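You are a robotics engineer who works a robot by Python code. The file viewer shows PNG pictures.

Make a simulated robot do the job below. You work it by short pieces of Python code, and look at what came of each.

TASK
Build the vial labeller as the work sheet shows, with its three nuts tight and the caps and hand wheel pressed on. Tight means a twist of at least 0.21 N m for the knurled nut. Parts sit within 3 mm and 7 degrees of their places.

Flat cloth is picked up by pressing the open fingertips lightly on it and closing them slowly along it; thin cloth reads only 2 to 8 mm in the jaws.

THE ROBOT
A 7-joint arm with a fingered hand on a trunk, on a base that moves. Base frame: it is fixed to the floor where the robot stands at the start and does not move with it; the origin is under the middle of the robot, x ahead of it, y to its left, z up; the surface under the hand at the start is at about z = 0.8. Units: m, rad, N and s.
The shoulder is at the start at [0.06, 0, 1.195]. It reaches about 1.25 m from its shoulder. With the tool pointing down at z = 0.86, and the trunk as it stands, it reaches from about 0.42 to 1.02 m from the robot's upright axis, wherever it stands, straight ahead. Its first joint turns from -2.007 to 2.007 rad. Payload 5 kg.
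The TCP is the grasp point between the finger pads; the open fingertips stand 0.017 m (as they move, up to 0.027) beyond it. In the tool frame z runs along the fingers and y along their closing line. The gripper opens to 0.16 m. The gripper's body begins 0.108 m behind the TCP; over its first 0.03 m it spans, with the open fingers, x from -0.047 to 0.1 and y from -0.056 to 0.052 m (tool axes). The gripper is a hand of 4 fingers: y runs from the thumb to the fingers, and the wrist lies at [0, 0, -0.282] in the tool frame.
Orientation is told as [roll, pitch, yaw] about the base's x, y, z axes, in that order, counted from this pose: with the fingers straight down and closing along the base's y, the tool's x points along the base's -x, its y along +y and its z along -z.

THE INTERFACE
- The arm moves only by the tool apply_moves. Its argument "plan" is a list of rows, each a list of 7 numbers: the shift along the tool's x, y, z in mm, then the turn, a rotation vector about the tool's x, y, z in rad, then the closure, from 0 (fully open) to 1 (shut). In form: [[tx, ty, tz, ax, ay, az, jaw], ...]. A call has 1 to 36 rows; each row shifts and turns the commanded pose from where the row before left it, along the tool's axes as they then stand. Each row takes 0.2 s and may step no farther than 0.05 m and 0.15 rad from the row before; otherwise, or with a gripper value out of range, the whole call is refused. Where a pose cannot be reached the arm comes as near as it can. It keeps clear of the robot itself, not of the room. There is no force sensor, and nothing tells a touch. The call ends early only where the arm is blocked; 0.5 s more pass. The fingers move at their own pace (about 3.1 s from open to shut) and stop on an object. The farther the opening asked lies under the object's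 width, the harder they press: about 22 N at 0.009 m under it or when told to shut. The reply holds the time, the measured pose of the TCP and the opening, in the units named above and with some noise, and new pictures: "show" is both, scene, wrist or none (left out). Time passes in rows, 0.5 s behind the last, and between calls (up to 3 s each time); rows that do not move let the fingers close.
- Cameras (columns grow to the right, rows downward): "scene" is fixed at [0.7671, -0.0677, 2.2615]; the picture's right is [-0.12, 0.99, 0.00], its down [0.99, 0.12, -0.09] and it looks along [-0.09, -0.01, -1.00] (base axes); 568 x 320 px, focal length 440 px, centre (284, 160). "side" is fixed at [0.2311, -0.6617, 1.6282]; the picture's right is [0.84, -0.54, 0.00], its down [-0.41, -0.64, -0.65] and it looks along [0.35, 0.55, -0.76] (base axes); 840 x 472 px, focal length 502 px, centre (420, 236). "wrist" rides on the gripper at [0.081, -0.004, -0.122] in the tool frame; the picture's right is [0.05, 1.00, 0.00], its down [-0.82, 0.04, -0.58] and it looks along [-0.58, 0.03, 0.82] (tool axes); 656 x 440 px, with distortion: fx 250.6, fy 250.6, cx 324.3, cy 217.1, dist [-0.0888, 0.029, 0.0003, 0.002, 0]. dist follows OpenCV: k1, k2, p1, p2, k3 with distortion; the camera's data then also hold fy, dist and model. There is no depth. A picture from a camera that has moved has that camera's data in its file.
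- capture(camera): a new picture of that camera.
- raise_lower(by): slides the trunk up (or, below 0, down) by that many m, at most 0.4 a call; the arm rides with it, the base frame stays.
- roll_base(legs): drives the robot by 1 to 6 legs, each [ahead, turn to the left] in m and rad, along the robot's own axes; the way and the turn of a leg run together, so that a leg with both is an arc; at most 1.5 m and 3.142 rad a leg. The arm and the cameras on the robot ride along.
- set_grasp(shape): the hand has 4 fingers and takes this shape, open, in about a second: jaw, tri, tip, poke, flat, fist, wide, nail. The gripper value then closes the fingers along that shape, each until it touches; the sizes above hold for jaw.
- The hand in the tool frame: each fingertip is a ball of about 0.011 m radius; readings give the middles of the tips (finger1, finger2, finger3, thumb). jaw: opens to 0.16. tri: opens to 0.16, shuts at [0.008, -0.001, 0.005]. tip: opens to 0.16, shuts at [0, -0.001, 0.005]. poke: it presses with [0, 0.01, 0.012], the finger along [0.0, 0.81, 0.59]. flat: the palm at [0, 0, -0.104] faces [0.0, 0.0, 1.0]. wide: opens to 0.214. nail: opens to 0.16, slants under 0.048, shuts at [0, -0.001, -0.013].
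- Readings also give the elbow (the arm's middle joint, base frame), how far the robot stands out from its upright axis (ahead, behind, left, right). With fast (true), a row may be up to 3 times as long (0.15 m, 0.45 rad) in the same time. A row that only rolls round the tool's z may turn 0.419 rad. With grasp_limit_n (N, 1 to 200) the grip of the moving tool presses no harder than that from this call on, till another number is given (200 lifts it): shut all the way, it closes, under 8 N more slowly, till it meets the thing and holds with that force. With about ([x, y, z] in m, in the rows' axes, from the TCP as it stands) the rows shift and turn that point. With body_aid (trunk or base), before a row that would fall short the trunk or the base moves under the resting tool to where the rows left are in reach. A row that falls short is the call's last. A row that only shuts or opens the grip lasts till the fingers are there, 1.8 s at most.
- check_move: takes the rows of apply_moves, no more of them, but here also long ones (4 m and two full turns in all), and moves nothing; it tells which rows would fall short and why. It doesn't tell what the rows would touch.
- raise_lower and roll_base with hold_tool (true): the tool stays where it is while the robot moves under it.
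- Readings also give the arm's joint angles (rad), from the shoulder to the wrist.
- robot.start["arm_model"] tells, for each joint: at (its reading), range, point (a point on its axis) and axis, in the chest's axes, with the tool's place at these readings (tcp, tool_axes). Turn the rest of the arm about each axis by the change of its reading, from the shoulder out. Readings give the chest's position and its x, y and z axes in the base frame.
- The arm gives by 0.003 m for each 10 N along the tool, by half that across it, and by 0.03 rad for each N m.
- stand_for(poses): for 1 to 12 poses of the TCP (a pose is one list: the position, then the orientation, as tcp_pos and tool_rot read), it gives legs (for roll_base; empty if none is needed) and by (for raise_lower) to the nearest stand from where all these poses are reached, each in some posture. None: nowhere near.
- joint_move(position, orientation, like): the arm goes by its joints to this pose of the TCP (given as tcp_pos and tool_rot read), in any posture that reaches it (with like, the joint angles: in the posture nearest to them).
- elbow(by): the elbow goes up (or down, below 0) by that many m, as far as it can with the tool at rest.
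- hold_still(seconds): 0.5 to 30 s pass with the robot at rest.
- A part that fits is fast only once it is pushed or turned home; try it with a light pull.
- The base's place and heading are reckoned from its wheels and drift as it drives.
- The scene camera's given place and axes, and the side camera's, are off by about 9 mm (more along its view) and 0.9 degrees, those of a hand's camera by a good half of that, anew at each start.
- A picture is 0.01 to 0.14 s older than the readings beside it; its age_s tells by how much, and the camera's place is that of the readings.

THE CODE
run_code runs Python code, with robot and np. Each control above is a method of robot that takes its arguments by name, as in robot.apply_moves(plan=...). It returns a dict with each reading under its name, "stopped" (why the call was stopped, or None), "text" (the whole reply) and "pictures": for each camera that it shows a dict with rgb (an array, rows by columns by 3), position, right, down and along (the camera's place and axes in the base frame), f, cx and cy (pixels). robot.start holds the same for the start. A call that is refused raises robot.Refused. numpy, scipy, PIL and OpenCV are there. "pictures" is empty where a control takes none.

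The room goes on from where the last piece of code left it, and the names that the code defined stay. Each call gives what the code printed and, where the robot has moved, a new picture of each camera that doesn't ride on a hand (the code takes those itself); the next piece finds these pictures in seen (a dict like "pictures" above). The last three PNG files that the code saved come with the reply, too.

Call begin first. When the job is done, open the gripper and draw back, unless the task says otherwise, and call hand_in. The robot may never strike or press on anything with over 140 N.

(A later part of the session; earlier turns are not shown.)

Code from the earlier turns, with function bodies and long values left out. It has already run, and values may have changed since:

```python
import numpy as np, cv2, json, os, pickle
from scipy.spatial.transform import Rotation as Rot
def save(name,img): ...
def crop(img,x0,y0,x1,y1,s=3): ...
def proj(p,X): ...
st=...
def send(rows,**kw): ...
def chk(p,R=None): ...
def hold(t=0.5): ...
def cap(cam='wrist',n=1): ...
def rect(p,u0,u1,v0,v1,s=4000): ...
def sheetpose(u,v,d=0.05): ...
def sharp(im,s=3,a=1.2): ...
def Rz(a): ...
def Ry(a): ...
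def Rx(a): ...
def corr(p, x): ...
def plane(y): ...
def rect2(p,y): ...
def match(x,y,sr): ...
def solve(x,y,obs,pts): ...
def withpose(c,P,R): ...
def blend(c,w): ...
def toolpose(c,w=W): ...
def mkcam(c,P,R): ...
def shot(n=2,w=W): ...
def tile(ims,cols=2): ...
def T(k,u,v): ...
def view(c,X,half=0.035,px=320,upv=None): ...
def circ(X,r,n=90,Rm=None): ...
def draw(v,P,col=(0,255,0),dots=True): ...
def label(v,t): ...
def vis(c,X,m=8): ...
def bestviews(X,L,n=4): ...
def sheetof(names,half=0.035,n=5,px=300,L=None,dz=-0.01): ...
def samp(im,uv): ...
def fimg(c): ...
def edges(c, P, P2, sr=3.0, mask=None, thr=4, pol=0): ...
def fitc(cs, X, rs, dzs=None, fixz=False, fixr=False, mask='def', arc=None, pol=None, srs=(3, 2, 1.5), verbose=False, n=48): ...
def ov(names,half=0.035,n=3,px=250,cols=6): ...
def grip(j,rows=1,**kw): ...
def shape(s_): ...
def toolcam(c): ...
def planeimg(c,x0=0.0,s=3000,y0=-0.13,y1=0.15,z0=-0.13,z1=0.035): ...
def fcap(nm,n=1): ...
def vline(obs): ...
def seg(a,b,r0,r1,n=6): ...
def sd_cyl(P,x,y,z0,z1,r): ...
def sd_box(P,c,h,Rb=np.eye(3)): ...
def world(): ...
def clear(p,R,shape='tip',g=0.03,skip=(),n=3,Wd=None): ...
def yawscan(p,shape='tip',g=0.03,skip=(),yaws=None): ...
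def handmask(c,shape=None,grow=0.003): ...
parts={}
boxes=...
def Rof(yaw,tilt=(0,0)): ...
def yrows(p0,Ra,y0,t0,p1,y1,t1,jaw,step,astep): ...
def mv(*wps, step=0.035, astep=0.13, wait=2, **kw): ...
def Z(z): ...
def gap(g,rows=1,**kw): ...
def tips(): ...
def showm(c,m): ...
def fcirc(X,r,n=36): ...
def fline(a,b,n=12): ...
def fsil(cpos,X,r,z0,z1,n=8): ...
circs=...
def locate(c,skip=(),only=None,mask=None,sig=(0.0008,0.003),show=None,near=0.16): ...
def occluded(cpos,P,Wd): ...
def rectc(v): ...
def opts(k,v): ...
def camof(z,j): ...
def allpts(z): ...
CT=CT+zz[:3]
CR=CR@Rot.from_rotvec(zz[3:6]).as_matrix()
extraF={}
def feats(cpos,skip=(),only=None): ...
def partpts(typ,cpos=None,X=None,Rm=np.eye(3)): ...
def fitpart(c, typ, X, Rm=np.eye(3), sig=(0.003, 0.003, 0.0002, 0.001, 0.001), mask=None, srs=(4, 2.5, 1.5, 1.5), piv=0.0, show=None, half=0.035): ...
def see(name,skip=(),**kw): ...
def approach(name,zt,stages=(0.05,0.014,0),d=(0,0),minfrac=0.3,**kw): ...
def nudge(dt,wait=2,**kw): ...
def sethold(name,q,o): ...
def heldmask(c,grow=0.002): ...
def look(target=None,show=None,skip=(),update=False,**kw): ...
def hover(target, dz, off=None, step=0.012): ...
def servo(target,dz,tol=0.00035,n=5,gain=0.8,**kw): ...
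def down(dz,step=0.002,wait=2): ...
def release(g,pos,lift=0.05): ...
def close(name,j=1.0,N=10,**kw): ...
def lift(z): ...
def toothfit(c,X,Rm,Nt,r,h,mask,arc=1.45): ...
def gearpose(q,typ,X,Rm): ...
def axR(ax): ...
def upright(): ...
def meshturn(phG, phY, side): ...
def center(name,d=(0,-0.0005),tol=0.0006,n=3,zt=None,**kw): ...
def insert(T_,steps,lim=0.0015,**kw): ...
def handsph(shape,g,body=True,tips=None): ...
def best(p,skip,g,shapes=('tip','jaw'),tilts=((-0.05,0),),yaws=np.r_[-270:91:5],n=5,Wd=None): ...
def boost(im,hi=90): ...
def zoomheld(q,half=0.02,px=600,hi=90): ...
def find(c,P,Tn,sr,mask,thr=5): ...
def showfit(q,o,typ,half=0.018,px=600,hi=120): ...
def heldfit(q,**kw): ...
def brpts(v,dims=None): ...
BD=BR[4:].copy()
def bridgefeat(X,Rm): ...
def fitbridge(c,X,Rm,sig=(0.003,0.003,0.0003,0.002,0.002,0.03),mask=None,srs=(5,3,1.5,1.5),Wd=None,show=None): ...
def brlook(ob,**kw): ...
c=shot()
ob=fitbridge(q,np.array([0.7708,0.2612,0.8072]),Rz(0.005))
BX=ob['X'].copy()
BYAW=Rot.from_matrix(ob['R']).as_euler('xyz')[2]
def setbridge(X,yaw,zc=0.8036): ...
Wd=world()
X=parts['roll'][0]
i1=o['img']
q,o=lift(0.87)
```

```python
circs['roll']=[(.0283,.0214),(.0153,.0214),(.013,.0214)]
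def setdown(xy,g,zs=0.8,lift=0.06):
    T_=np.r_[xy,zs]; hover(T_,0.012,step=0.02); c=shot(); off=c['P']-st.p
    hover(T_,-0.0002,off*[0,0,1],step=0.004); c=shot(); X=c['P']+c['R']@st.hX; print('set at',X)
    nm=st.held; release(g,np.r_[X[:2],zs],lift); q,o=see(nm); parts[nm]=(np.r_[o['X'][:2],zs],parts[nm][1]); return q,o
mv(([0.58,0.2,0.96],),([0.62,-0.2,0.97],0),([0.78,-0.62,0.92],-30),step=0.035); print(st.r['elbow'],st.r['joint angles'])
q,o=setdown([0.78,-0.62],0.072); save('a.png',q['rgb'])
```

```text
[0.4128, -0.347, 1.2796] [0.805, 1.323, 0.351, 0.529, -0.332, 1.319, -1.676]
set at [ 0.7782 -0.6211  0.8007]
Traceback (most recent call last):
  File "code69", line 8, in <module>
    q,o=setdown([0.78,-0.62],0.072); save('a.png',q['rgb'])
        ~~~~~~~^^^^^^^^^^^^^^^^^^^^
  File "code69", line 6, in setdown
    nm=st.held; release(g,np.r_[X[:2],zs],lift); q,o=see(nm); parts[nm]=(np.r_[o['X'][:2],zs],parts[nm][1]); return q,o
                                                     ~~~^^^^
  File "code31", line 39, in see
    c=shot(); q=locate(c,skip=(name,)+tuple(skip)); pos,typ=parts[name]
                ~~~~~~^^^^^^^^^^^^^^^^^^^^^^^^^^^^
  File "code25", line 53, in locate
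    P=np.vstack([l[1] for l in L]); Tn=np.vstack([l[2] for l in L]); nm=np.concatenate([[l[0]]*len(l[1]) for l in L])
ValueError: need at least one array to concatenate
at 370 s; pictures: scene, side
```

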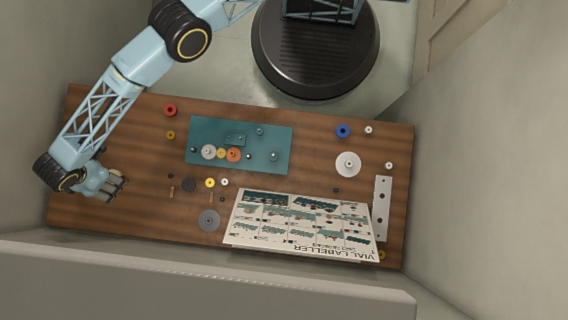

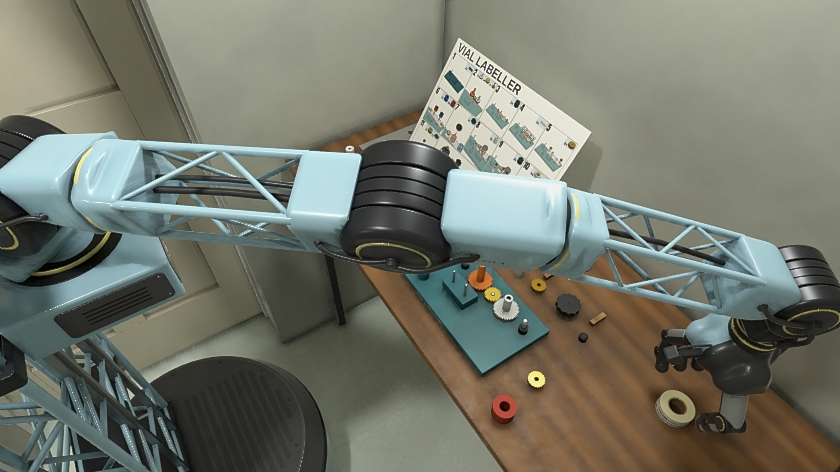

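```python
_locate=locate
def locate(c,**kw):
    try: return _locate(c,**kw)
    except ValueError:
        print('locate: no landmarks, blend used'); return c
q,o=see('roll'); parts['roll']=(np.r_[o['X'][:2],0.8],'roll'); print(st.r['trunk travel left (down, up)'],st.r['chest position'])
X=parts['rol2'][0]
print(clear(X+[0,0,0.024],Rof(np.radians(50),(-0.05,0)),'jaw',0.034,('rol2','table'),4))
gap(0.034)
mv(([0.72,-0.55,0.96],),([0.62,-0.2,0.97],0),([0.6,0.2,0.95],50,(-0.05,0)),([X[0],X[1],0.89],)); print(st.r['elbow'],st.r['joint angles'])
q,o=approach('rol2',0.824,stages=(0.04,0.012,0))
q,o=center('rol2',zt=0.824,n=2)
```

```text
locate: no landmarks, blend used
roll seen at [ 0.7784 -0.62    0.7999] moved mm [0.16 1.12] med 0.17 n 105/163 frac 0.62
[-0.55, 0.44] [-0.0005, -0.0003, 1.1973]
[(4.4, 'bridge'), (11.8, 'wallL'), (55.1, 'reel.0'), (77.6, 'rol1.0')]
[0.4506, 0.0034, 1.5077] [0.058, 0.827, 0.632, 1.878, -0.682, 0.684, -1.466]
locate: n 71 med px 0.13 true-cmd mm [ 2.11 -0.63  0.11] rot [-1.8 -2.3 -4.4] vs blend [ 0.13 -0.01 -0.18] sd [0.24 0.2  0.35]
rol2 seen at [0.6306 0.2673 0.7999] moved mm [0.29 0.21] med 0.15 n 96/107 frac 0.81
  part in tool frame mm [ 0.55 -1.09 64.2 ]
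locate: n 46 med px 0.25 true-cmd mm [ 1.6  -0.03 -0.12] rot [-3.  -3.9 -2.9] vs blend [ 0.85  0.34 -0.04] sd [0.26 0.15 0.33]
rol2 seen at [0.6303 0.2675 0.7999] moved mm [-0.07  0.36] med 0.17 n 101/110 frac 0.85
  part in tool frame mm [ 0.25 -2.03 35.81]
locate: n 45 med px 0.11 true-cmd mm [ 1.94  0.41 -0.54] rot [-2.4 -2.9 -2. ] vs blend [1.06 0.39 0.03] sd [0.23 0.14 0.24]
rol2 seen at [0.6304 0.2673 0.7999] moved mm [0.02 0.24] med 0.16 n 94/109 frac 0.76
  part in tool frame mm [ 0.59 -1.26 23.67]
locate: n 40 med px 0.17 true-cmd mm [ 1.8   0.36 -0.48] rot [-2.3 -4.8 -3. ] vs blend [0.92 0.33 0.08] sd [0.24 0.14 0.26]
rol2 seen at [0.6302 0.2673 0.7999] moved mm [-0.12 -0.06] med 0.17 n 97/109 frac 0.78
  part off the pinch (tool mm) [ 0.59  0.11 -0.35] tcp z 0.8236
at 382 s; pictures: scene, side, a.png, b.png
```

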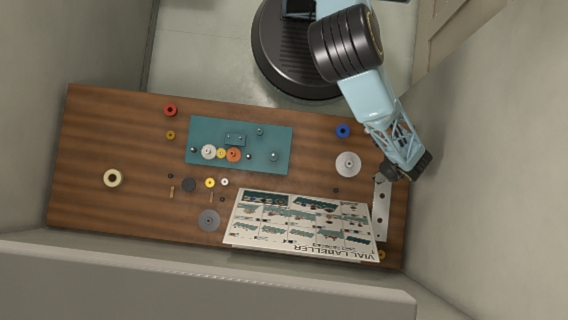

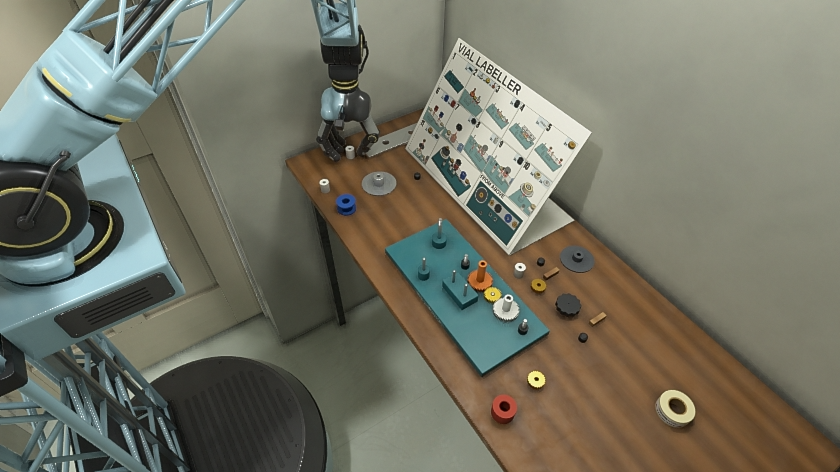

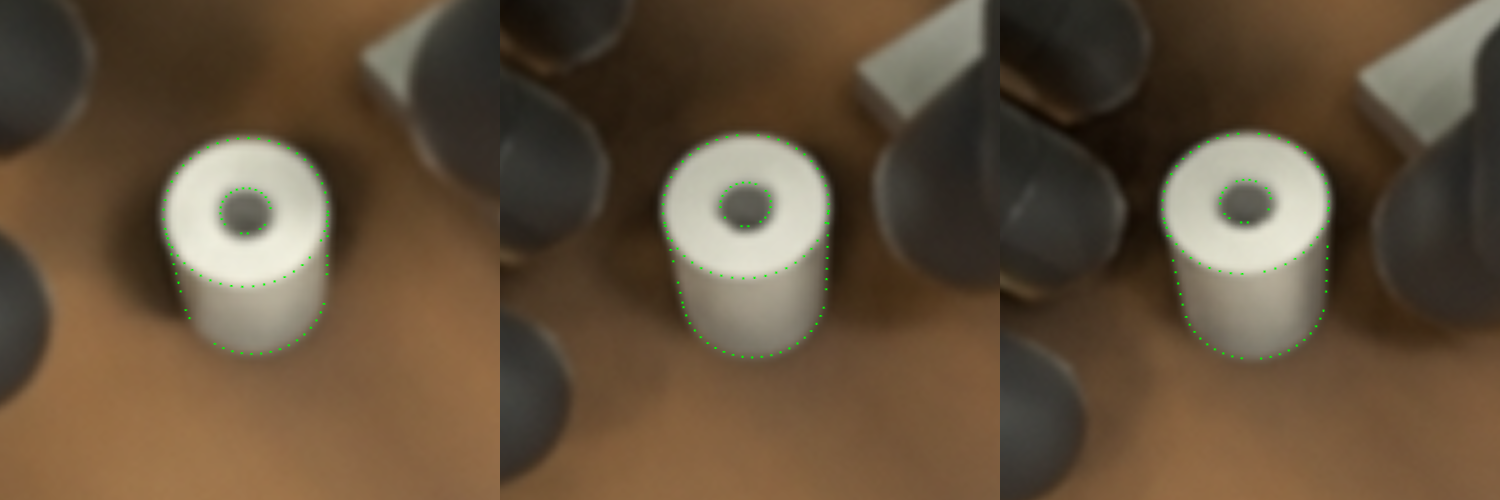

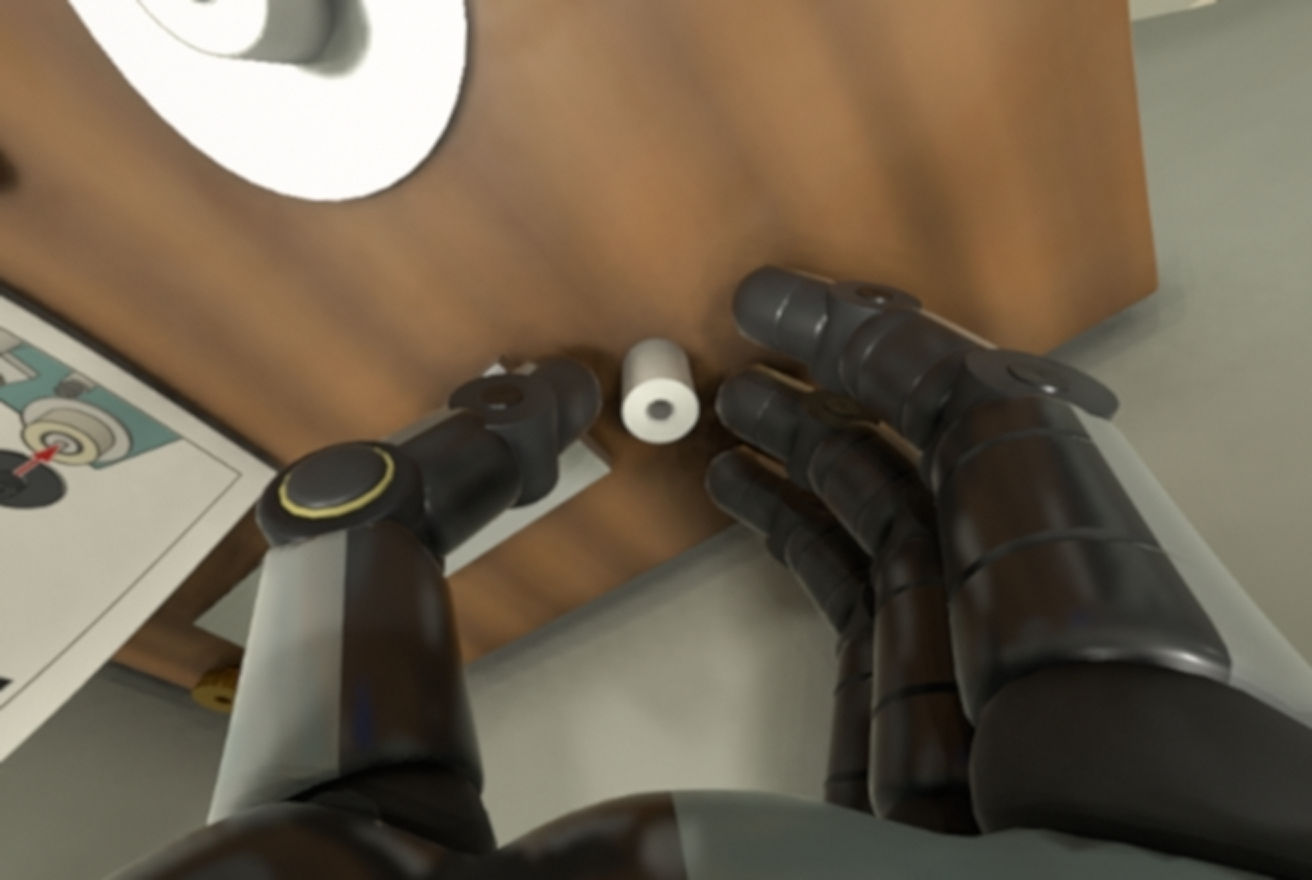

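```python
nudge([0.4,0,0],2)
q,o=close('rol2',j=0.93,N=6); i1=o['img']
q,o=lift(0.87); save('c.png',tile([i1,o['img']],2))
```

```text
gap 0.0153 [[30.0, 15.2, 6.5], [-0.5, 20.0, 7.2], [-29.8, 16.1, 4.9], [-0.8, -20.4, 2.8]]
locate: n 39 med px 0.16 true-cmd mm [ 2.3   0.66 -0.62] rot [-2.6 -2.8 -2.7] vs blend [ 1.    0.96 -0.31] sd [0.28 0.13 0.35]
rol2 seen at [0.6293 0.2683 0.8   ] moved mm [-1.03  0.95] med 0.35 n 57/109 frac 0.39
  part in tool [ 0.55  0.27 23.5 ]
gap 0.0149 [[29.2, 14.0, 6.2], [-0.5, 20.0, 7.2], [-29.1, 15.4, 5.3], [-0.8, -20.4, 2.8]]
locate: n 80 med px 0.16 true-cmd mm [ 2.04 -0.04  0.76] rot [-2.1 -4.1 -3.6] vs blend [1.05 0.06 0.56] sd [0.24 0.21 0.36]
held: bottom in tool mm [ 0.45 -0.79 23.67] axis(world) [-0.048  0.043] sd [0.12 0.17 0.32 6.58 6.4 ] med 0.16 frac 0.67
at 385 s; pictures: scene, side, c.png
```

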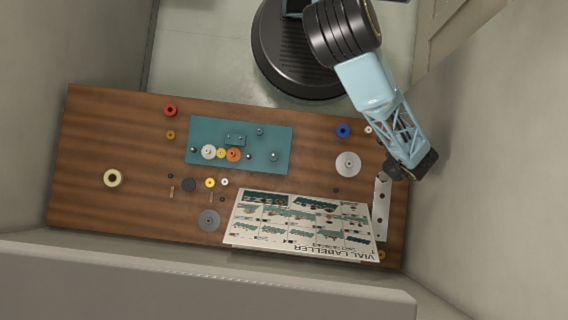

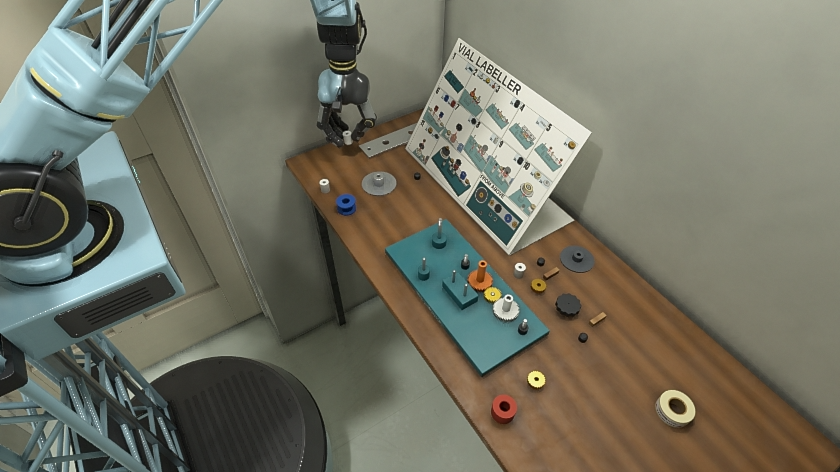

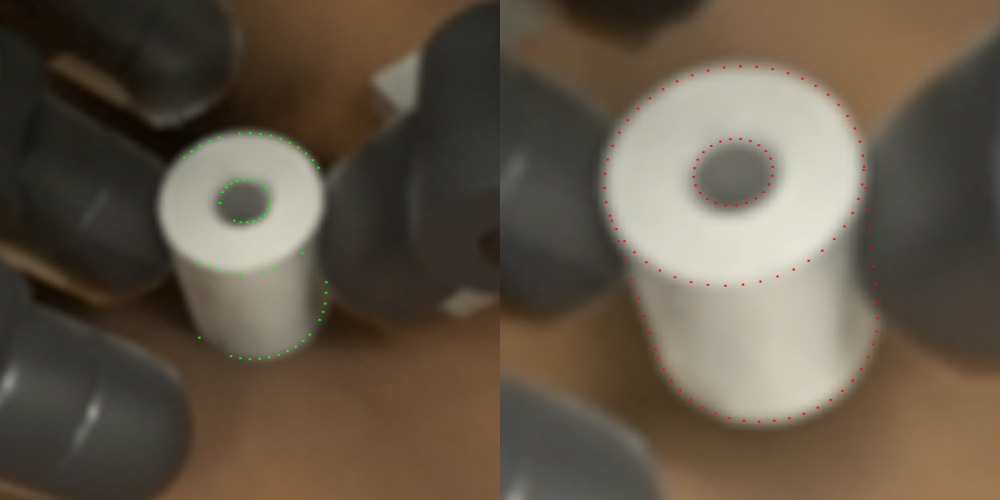

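```python
st.hX=o['tX']; st.hR=o['tR']
mv(([0.6,0.22,0.96],),([0.62,-0.2,0.97],0),([0.62,-0.63,0.90],-30),step=0.035); q,o=look(update=True); print(upright())
mv((None,None,upright()))
q,o=setdown([0.62,-0.63],0.036); save('a.png',tile([q['rgb'],o['img']]))
```

```text
numpy/_core/fromnumeric.py:3860: RuntimeWarning: Mean of empty slice.
  return _methods._mean(a, axis=axis, dtype=dtype,
numpy/_core/_methods.py:144: RuntimeWarning: invalid value encountered in scalar divide
  ret = ret.dtype.type(ret / rcount)
locate: n 0 med px nan true-cmd mm [-1.64 -0.08  1.08] rot [-4.  -2.6 -0.3] vs blend [0. 0. 0.] sd [0.8 0.8 0.8]
held: bottom in tool mm [-0.13 -0.86 23.72] axis(world) [0.011 0.045] sd [0.21 0.12 0.34 7.67 7.83] med 0.16 frac 0.54
[-0.0923  0.0092]
set at [ 0.6194 -0.6308  0.7996]
locate: n 5 med px 0.15 true-cmd mm [-1.11 -0.29  1.09] rot [ 0.1 -5.2 -0.4] vs blend [-0.05 -0.01 -0.05] sd [0.73 0.56 0.72]
rol2 seen at [ 0.619  -0.6305  0.7999] moved mm [-0.38  0.29] med 0.22 n 90/99 frac 0.87
at 399 s; pictures: scene, side, a.png
```

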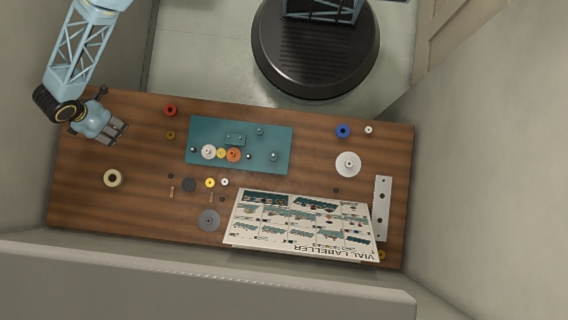

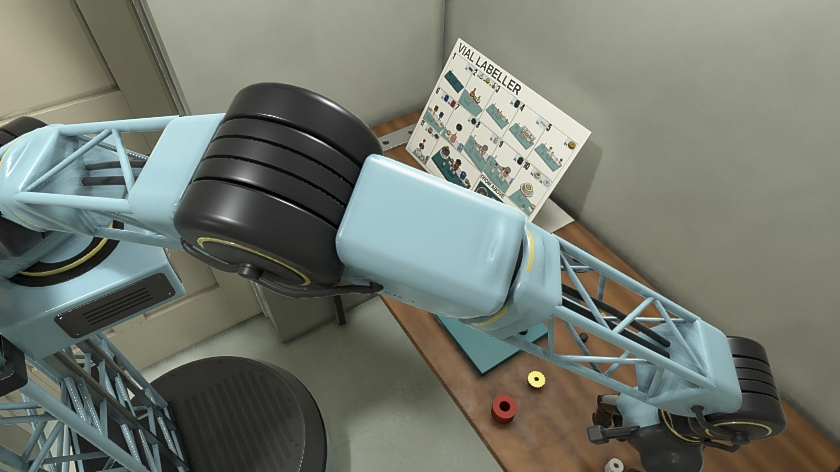

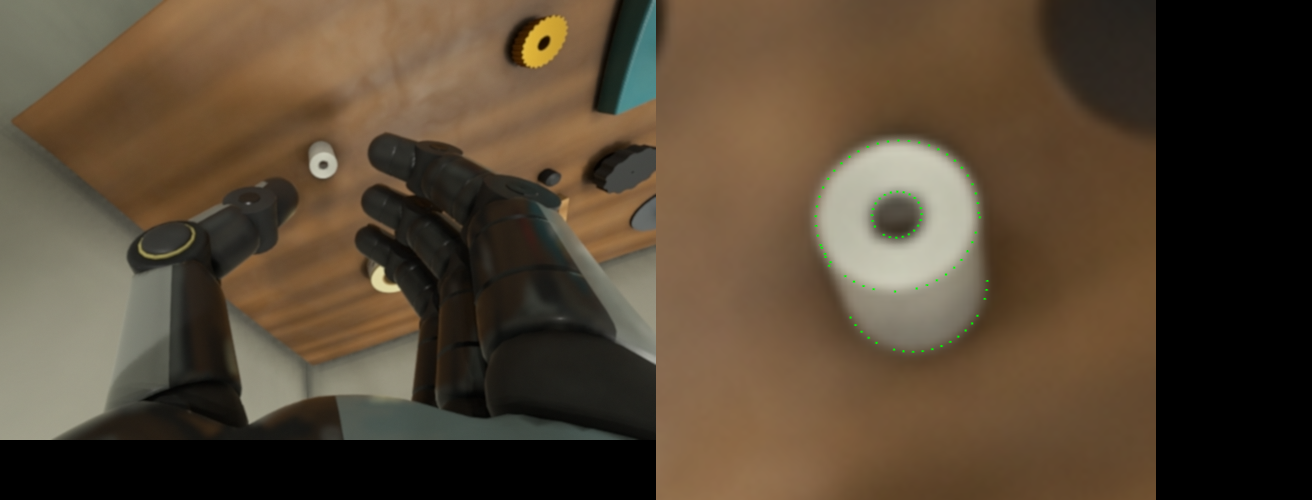

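```python
gap(0.066)
mv(([0.62,-0.55,0.96],),([0.62,-0.2,0.97],0,(0.01,0)),([0.64,0.22,0.95],),([0.735,BX[1],0.875],),wait=3)
mv((Z(0.835),None,None,0.012),wait=3); c=shot(); q=locate(c); print(q['P'],st.r['elbow']); off=q['P']-st.p
ob=fitbridge(q,np.r_[BX[:2],0.8072],Rz(BYAW))
mv((np.array([0.735,ob['X'][1],0.8192])-off,np.degrees(0.01),None,0.005),wait=3); c=shot(); q=locate(c); print(q['P'])
extraF.pop('bridge'); boxes.pop('bridge')
grip(0.76,3,grasp_limit_n=5); print(st.r['finger_gap'],tips()); c=shot()
ob=fitbridge(c,ob['X'],ob['R'],sig=(0.003,0.003,0.002,0.005,0.005,0.03))
mv((st.p-[0.03,0,0],None,None,0.005),wait=2); q,ob1=brlook(ob,show='a.png'); print(tips())
```

```text
locate: n 240 med px 0.13 true-cmd mm [ 1.09 -0.06  0.13] rot [ 2.  -0.4 -7.7] vs blend [0.65 0.52 0.33] sd [0.07 0.09 0.14]
[0.7361 0.2595 0.8351] [0.4878, 0.0562, 1.4492]
bridge top centre [0.771  0.2595 0.8071] rpy mrad [-0.2 -1.6  4.3] in tool [-34.85   0.55  28.03] med 0.13 n 217 sd [0.07 0.04 0.13 1.96 1.29 0.72]
locate: n 236 med px 0.13 true-cmd mm [0.8  0.18 0.35] rot [1.7 1.2 0.2] vs blend [0.2  0.31 0.29] sd [0.06 0.06 0.13]
[0.7347 0.2598 0.8194]
0.0449 [[30.2, 33.2, 5.9], [-0.1, 33.5, 7.0], [-30.6, 33.2, 5.2], [0.3, -35.1, 3.9]]
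bridge top centre [0.771  0.2585 0.8063] rpy mrad [-1.1 -4.6  8.8] in tool [-36.3   -1.39  13.22] med 0.14 n 193 sd [0.07 0.05 0.14 4.43 1.56 0.72]
locate: n 137 med px 0.21 true-cmd mm [1.92 0.39 3.22] rot [-2.  -9.8  1.5] vs blend [0.84 0.83 1.05] sd [0.13 0.18 0.25]
bridge top centre [0.7458 0.2577 0.8073] rpy mrad [  8.3 -12.4  19.6] in tool [-39.79  -2.53  15.38] med 0.09 n 68 sd [ 0.24  0.21  0.31 36.81  3.65  1.1 ]
   tcp [0.7058 0.26   0.8223] gap 0.0403
[[30.1, 28.5, 6.3], [-0.1, 29.8, 6.1], [-29.4, 30.0, 6.4], [0.4, -28.9, 1.5]]
at 414 s; pictures: scene, side, a.png
```

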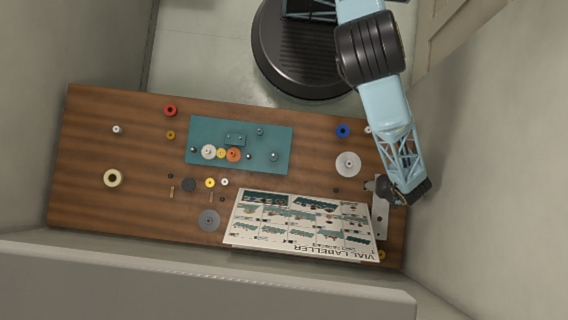

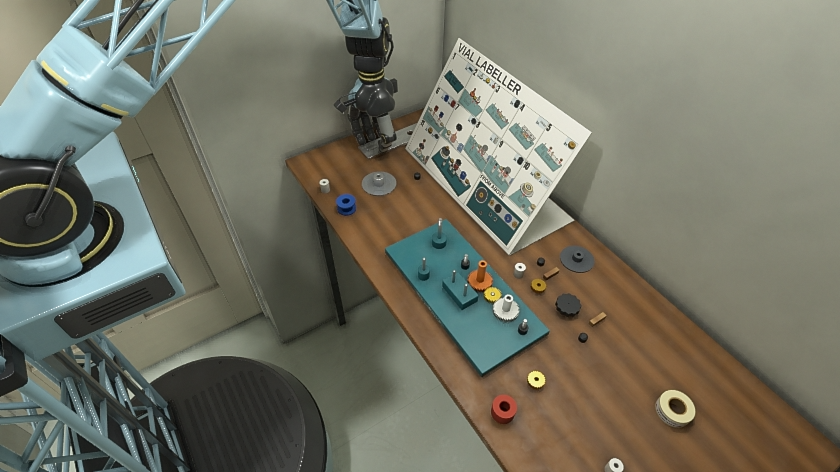

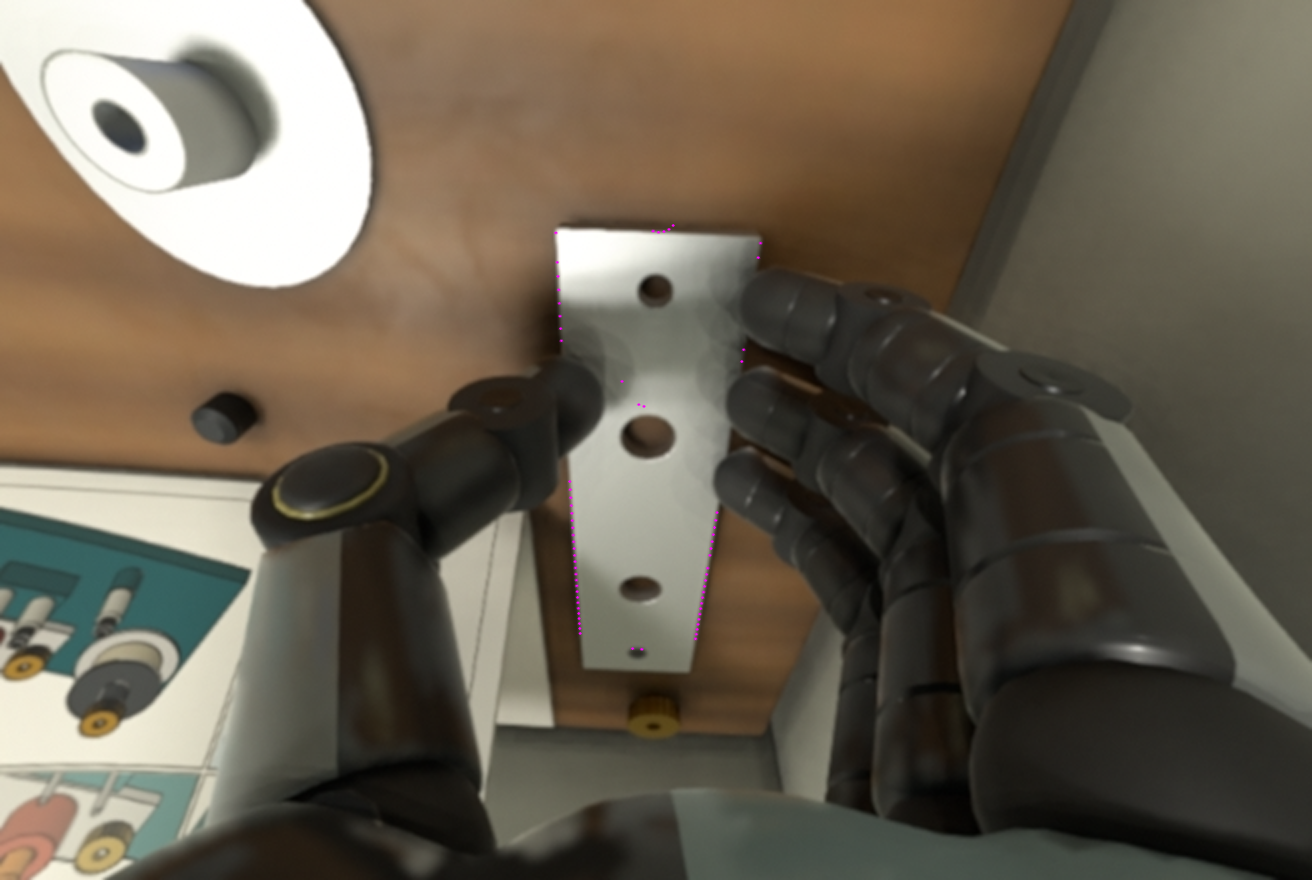

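```python
gap(0.05); mv((Z(0.84),None,None,0.006),([0.70,0.25,0.89],0,(0,0),0.02),wait=3); c=shot(); q=locate(c,near=0.25)
o=fitbridge(q,np.array([0.77,0.258,0.8072]),Rz(0.012),srs=(8,5,3,1.5,1.5),show='b.png'); BX=o['X'].copy(); BYAW=Rot.from_matrix(o['R']).as_euler('xyz')[2]; setbridge(BX,BYAW)
mv(([0.62,0.15,0.96],),wait=1)
shape('poke'); hold(0.5); print(tips(),st.r['finger_gap']); c=shot(); sdv=fcap('side'); u,v=proj(sdv,st.mp).astype(int)
save('a.png',tile([c['rgb'],crop(sdv['rgb'],u-70,v-90,u+70,v+30,4)]))
```

```text
locate: n 142 med px 0.22 true-cmd mm [ 0.43 -0.04  1.53] rot [ 1.8 -6.8  0.9] vs blend [-0.    0.7   1.54] sd [0.21 0.24 0.32]
bridge top centre [0.7666 0.2581 0.8079] rpy mrad [-0.  -4.5 17.9] in tool [-65.64   7.89  84.07] med 0.14 n 215 sd [0.12 0.06 0.2  1.98 1.58 0.97]
[[30.1, 14.2, -39.3], [0.0, 13.9, -39.4], [-29.8, 13.6, -39.9], [0.0, 0.1, 4.2]] 0.0
at 421 s; pictures: scene, side, b.png, a.png
```

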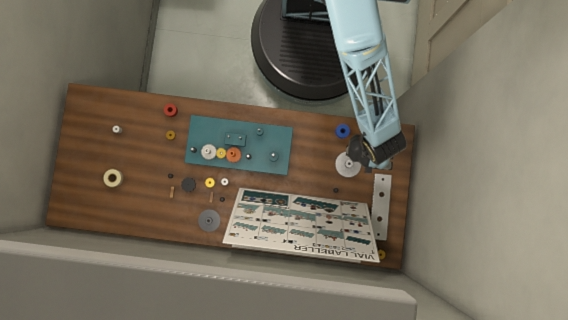

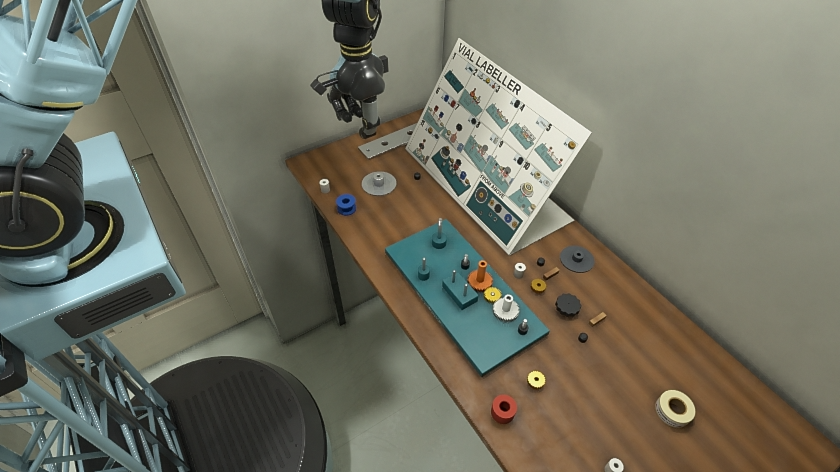

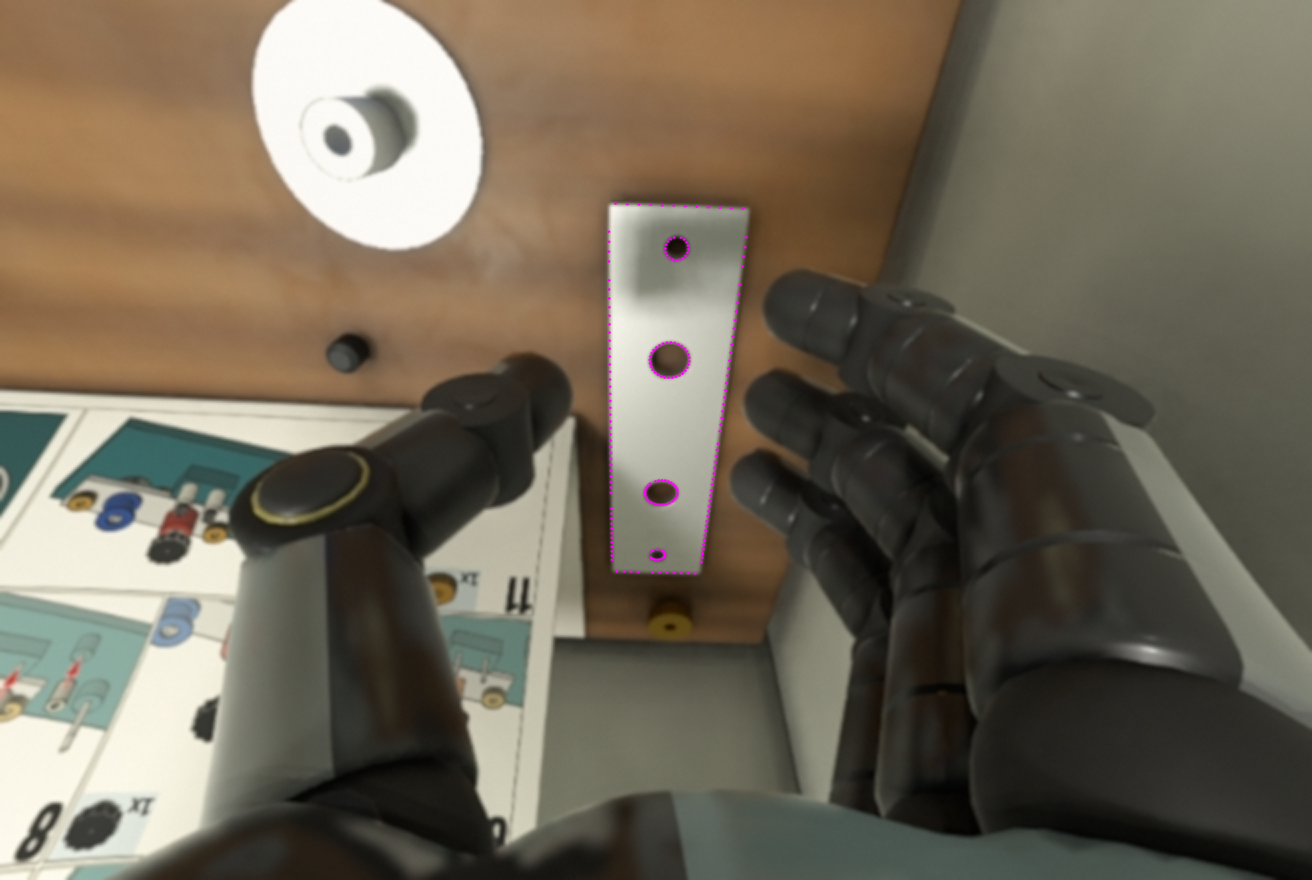

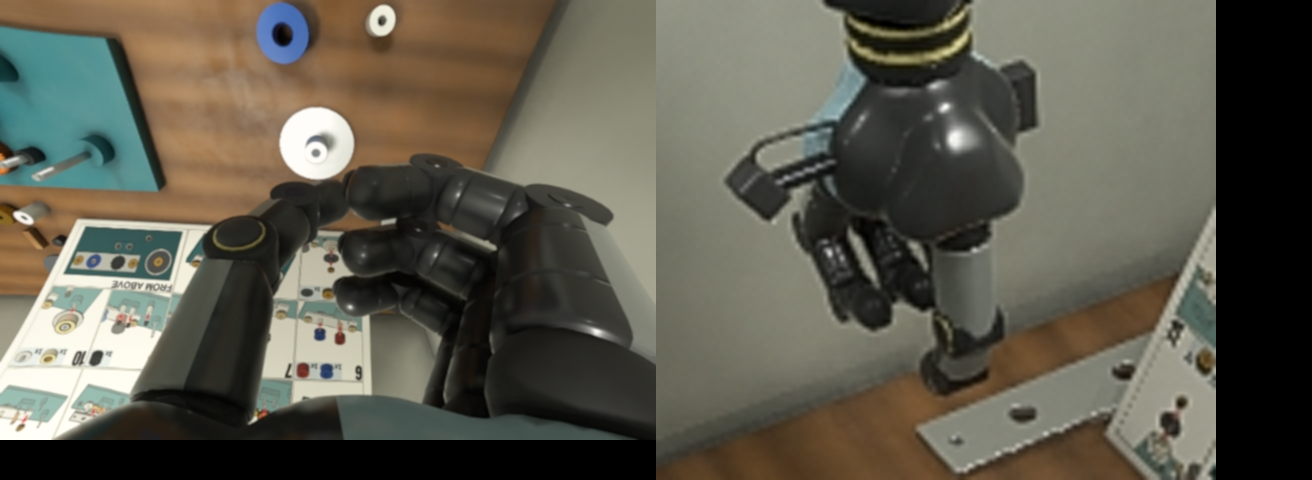

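```python
_hs3=handsph
def handsph(shape,g,body=True,tips=None):
    if shape!='poke': return _hs3(shape,g,body,tips)
    o=[seg([0,0,.004],[0,-.022,-.012],.013,.0145),seg([0,-.022,-.012],[0,-.042,-.052],.0145,.016),seg([0,-.042,-.052],[0,-.03,-.12],.016,.016)]
    for x in(-.03,0,.03): o+=[seg([x,.014,-.039],[x,.04,-.035],.012,.013),seg([x,.04,-.035],[x,.07,-.065],.013,.015),seg([x,.07,-.065],[x,.028,-.12],.015,.016)]
    if body: o.append(_hs3('jaw',0.03,True,np.zeros((4,3)))[-20:])
    return np.vstack(o)
def hole(X,yaw,d): return np.r_[X[:2]+d*np.array([np.cos(yaw),np.sin(yaw)]),0.8072]
h=hole(BX,BYAW,-0.04); print(h,clear([h[0],h[1],0.819],Rof(0),'poke',0,('bridge','table')))
mv(([h[0]-0.02,h[1],0.89],),([h[0],h[1],0.835],None,None,0.015),wait=3); c=shot(); q=locate(c,show='b.png'); off=q['P']-st.p
mv((np.array([h[0],h[1],0.8188])-off,None,None,0.004),wait=3); c=shot(); q=locate(c); print(q['P'],st.p,tips())
extraF.pop('bridge'); boxes.pop('bridge')
ob=fitbridge(q,np.r_[BX[:2],0.8072],Rz(BYAW))
mv((st.p-[0.03,0,0],None,None,0.005),wait=2); q,ob1=brlook(ob,show='a.png',srs=(8,5,3,1.5,1.5)); print(tips())
```

```text
[0.7266 0.2573 0.8072] [(8.7, 'wallL'), (31.4, 'foot'), (31.4, 'sheet')]
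locate: n 163 med px 0.17 true-cmd mm [ 0.76  0.34 -0.08] rot [-0.3  0.2  0.2] vs blend [-0.57  0.85 -0.29] sd [0.08 0.1  0.15]
locate: n 148 med px 0.16 true-cmd mm [ 0.58 -0.28  1.25] rot [-1.9 -1.1 -0.1] vs blend [0.07 0.19 0.83] sd [0.07 0.08 0.15]
[0.7265 0.2567 0.8201] [0.7259 0.257  0.8189] [[30.1, 14.2, -39.3], [0.0, 13.9, -39.4], [-29.8, 13.6, -39.9], [-0.1, 1.3, 3.7]]
bridge top centre [0.7667 0.2581 0.8071] rpy mrad [-0.  -1.3 18. ] in tool [-40.19   1.36  13.09] med 0.14 n 117 sd [0.08 0.06 0.15 1.96 1.38 0.86]
locate: n 142 med px 0.22 true-cmd mm [1.23 0.33 1.85] rot [-0.8 -8.6  1.5] vs blend [-0.02  0.23  0.83] sd [0.12 0.17 0.26]
bridge top centre [0.7377 0.2574 0.8075] rpy mrad [-0.5 -8.2 24.1] in tool [-40.45  -0.01  13.55] med 0.13 n 113 sd [ 0.08  0.08  0.2  10.22  2.02  0.9 ]
   tcp [0.6971 0.2573 0.8207] gap 0.0
[[30.1, 14.2, -39.3], [0.0, 13.9, -39.4], [-29.8, 13.6, -39.9], [0.6, 0.3, 3.9]]
at 427 s; pictures: scene, side, b.png, a.png
```

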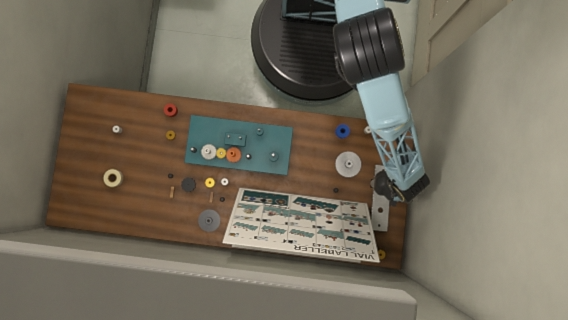

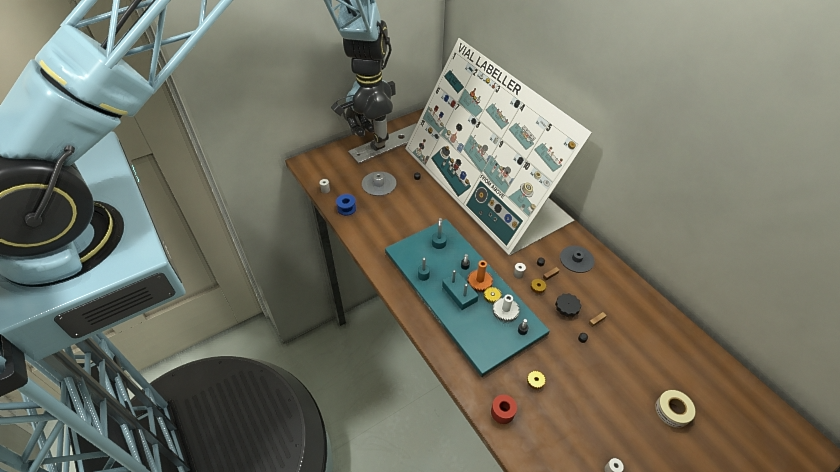

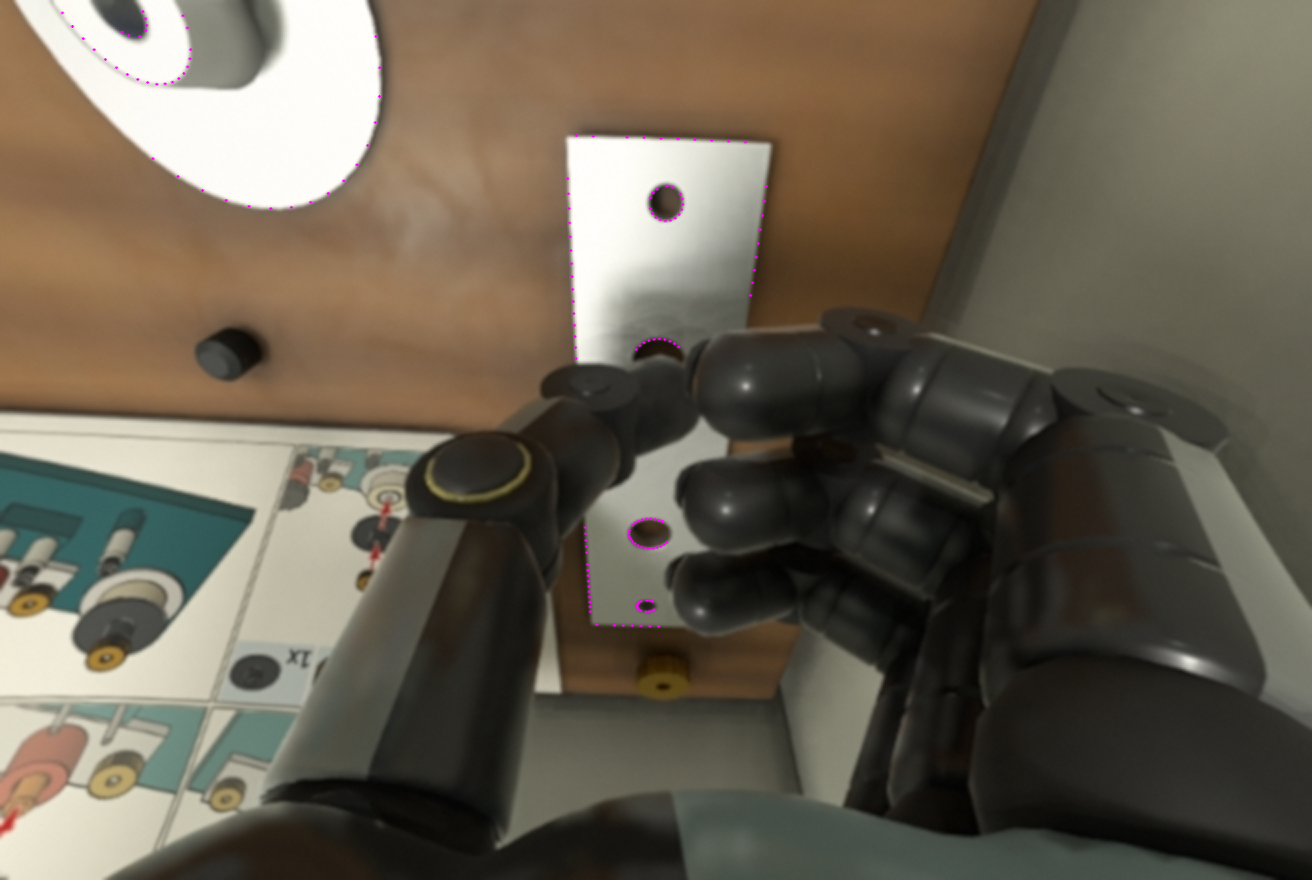

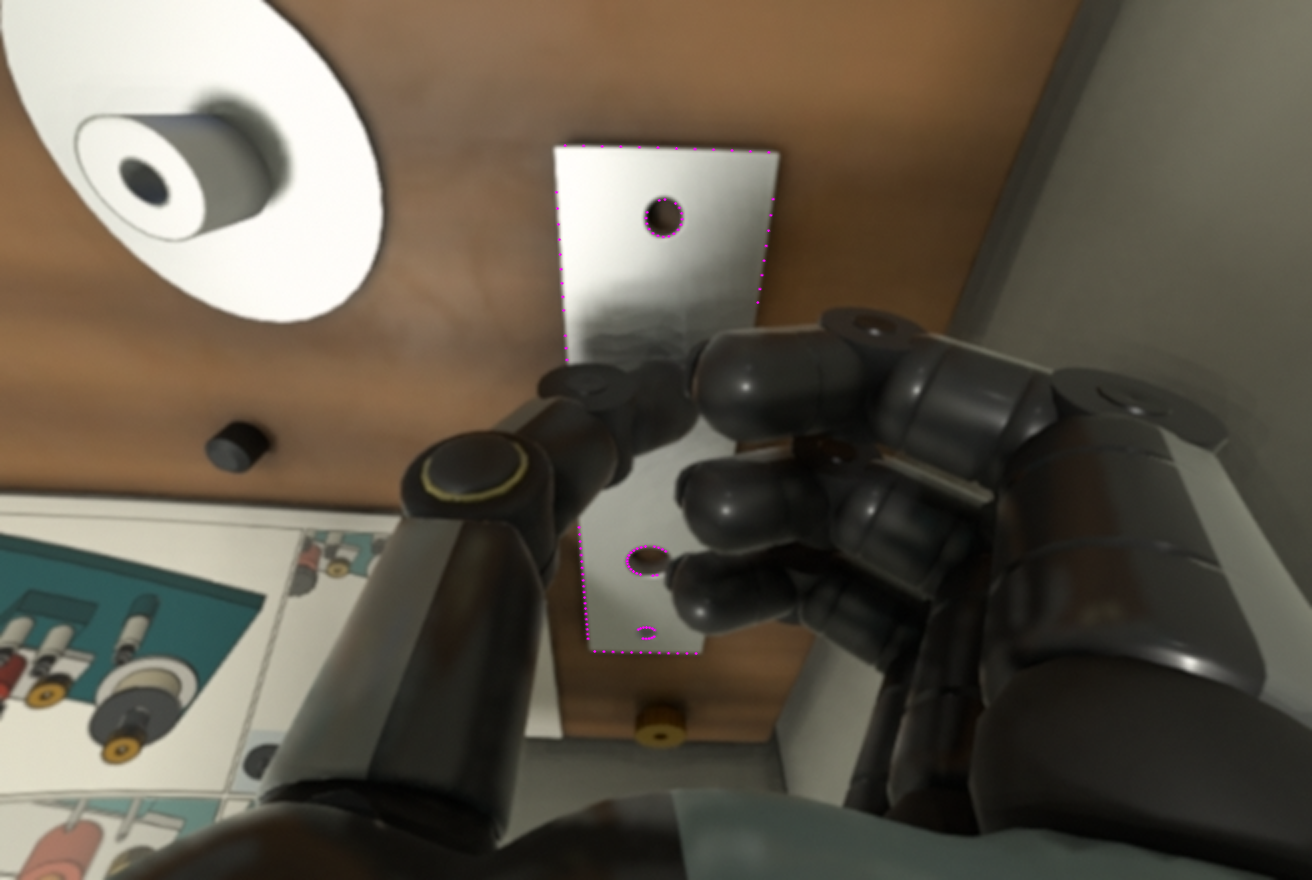

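```python
for x in(0.64,0.57,0.505):
    mv(([x,None,None],None,None,0.008),wait=2); q,ob1=brlook(ob1,show='a.png',srs=(8,5,3,1.5,1.5)); print(st.r['elbow'])
    if abs(ob1['tX'][0]+0.04)>0.003: break
```

```text
locate: n 92 med px 0.21 true-cmd mm [ 0.3  -0.17  1.32] rot [-3.2 -4.2  0.7] vs blend [-0.36 -0.25  0.41] sd [0.35 0.22 0.37]
bridge top centre [0.6808 0.257  0.8068] rpy mrad [-4.8 -3.9 24.5] in tool [-40.44   0.14  13.59] med 0.17 n 118 sd [ 0.09  0.07  0.2  10.73  2.04  0.86]
   tcp [0.6403 0.2568 0.8202] gap 0.0
[0.4596, 0.0757, 1.4876]
locate: n 153 med px 0.24 true-cmd mm [0.89 0.55 1.25] rot [-4.7 -0.9  2.4] vs blend [0.3  1.08 1.06] sd [0.12 0.17 0.34]
bridge top centre [0.6114 0.2583 0.8064] rpy mrad [-5.  -1.2 29.3] in tool [-40.5    0.7   13.72] med 0.15 n 117 sd [ 0.08  0.08  0.2  10.31  2.03  0.89]
   tcp [0.5709 0.2576 0.8201] gap 0.0
[0.4358, 0.1004, 1.5126]
locate: n 89 med px 0.19 true-cmd mm [1.07 0.8  1.6 ] rot [-3.9 -4.5  2.3] vs blend [-0.55  0.07  0.6 ] sd [0.3  0.26 0.42]
bridge top centre [0.5466 0.2584 0.8067] rpy mrad [-11.   -4.   31.9] in tool [-40.51   0.53  13.91] med 0.17 n 109 sd [ 0.11  0.08  0.24 11.8   2.48  0.92]
   tcp [0.5061 0.2578 0.8205] gap 0.0
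[0.4074, 0.1268, 1.5365]
at 434 s; pictures: scene, side, a.png
```

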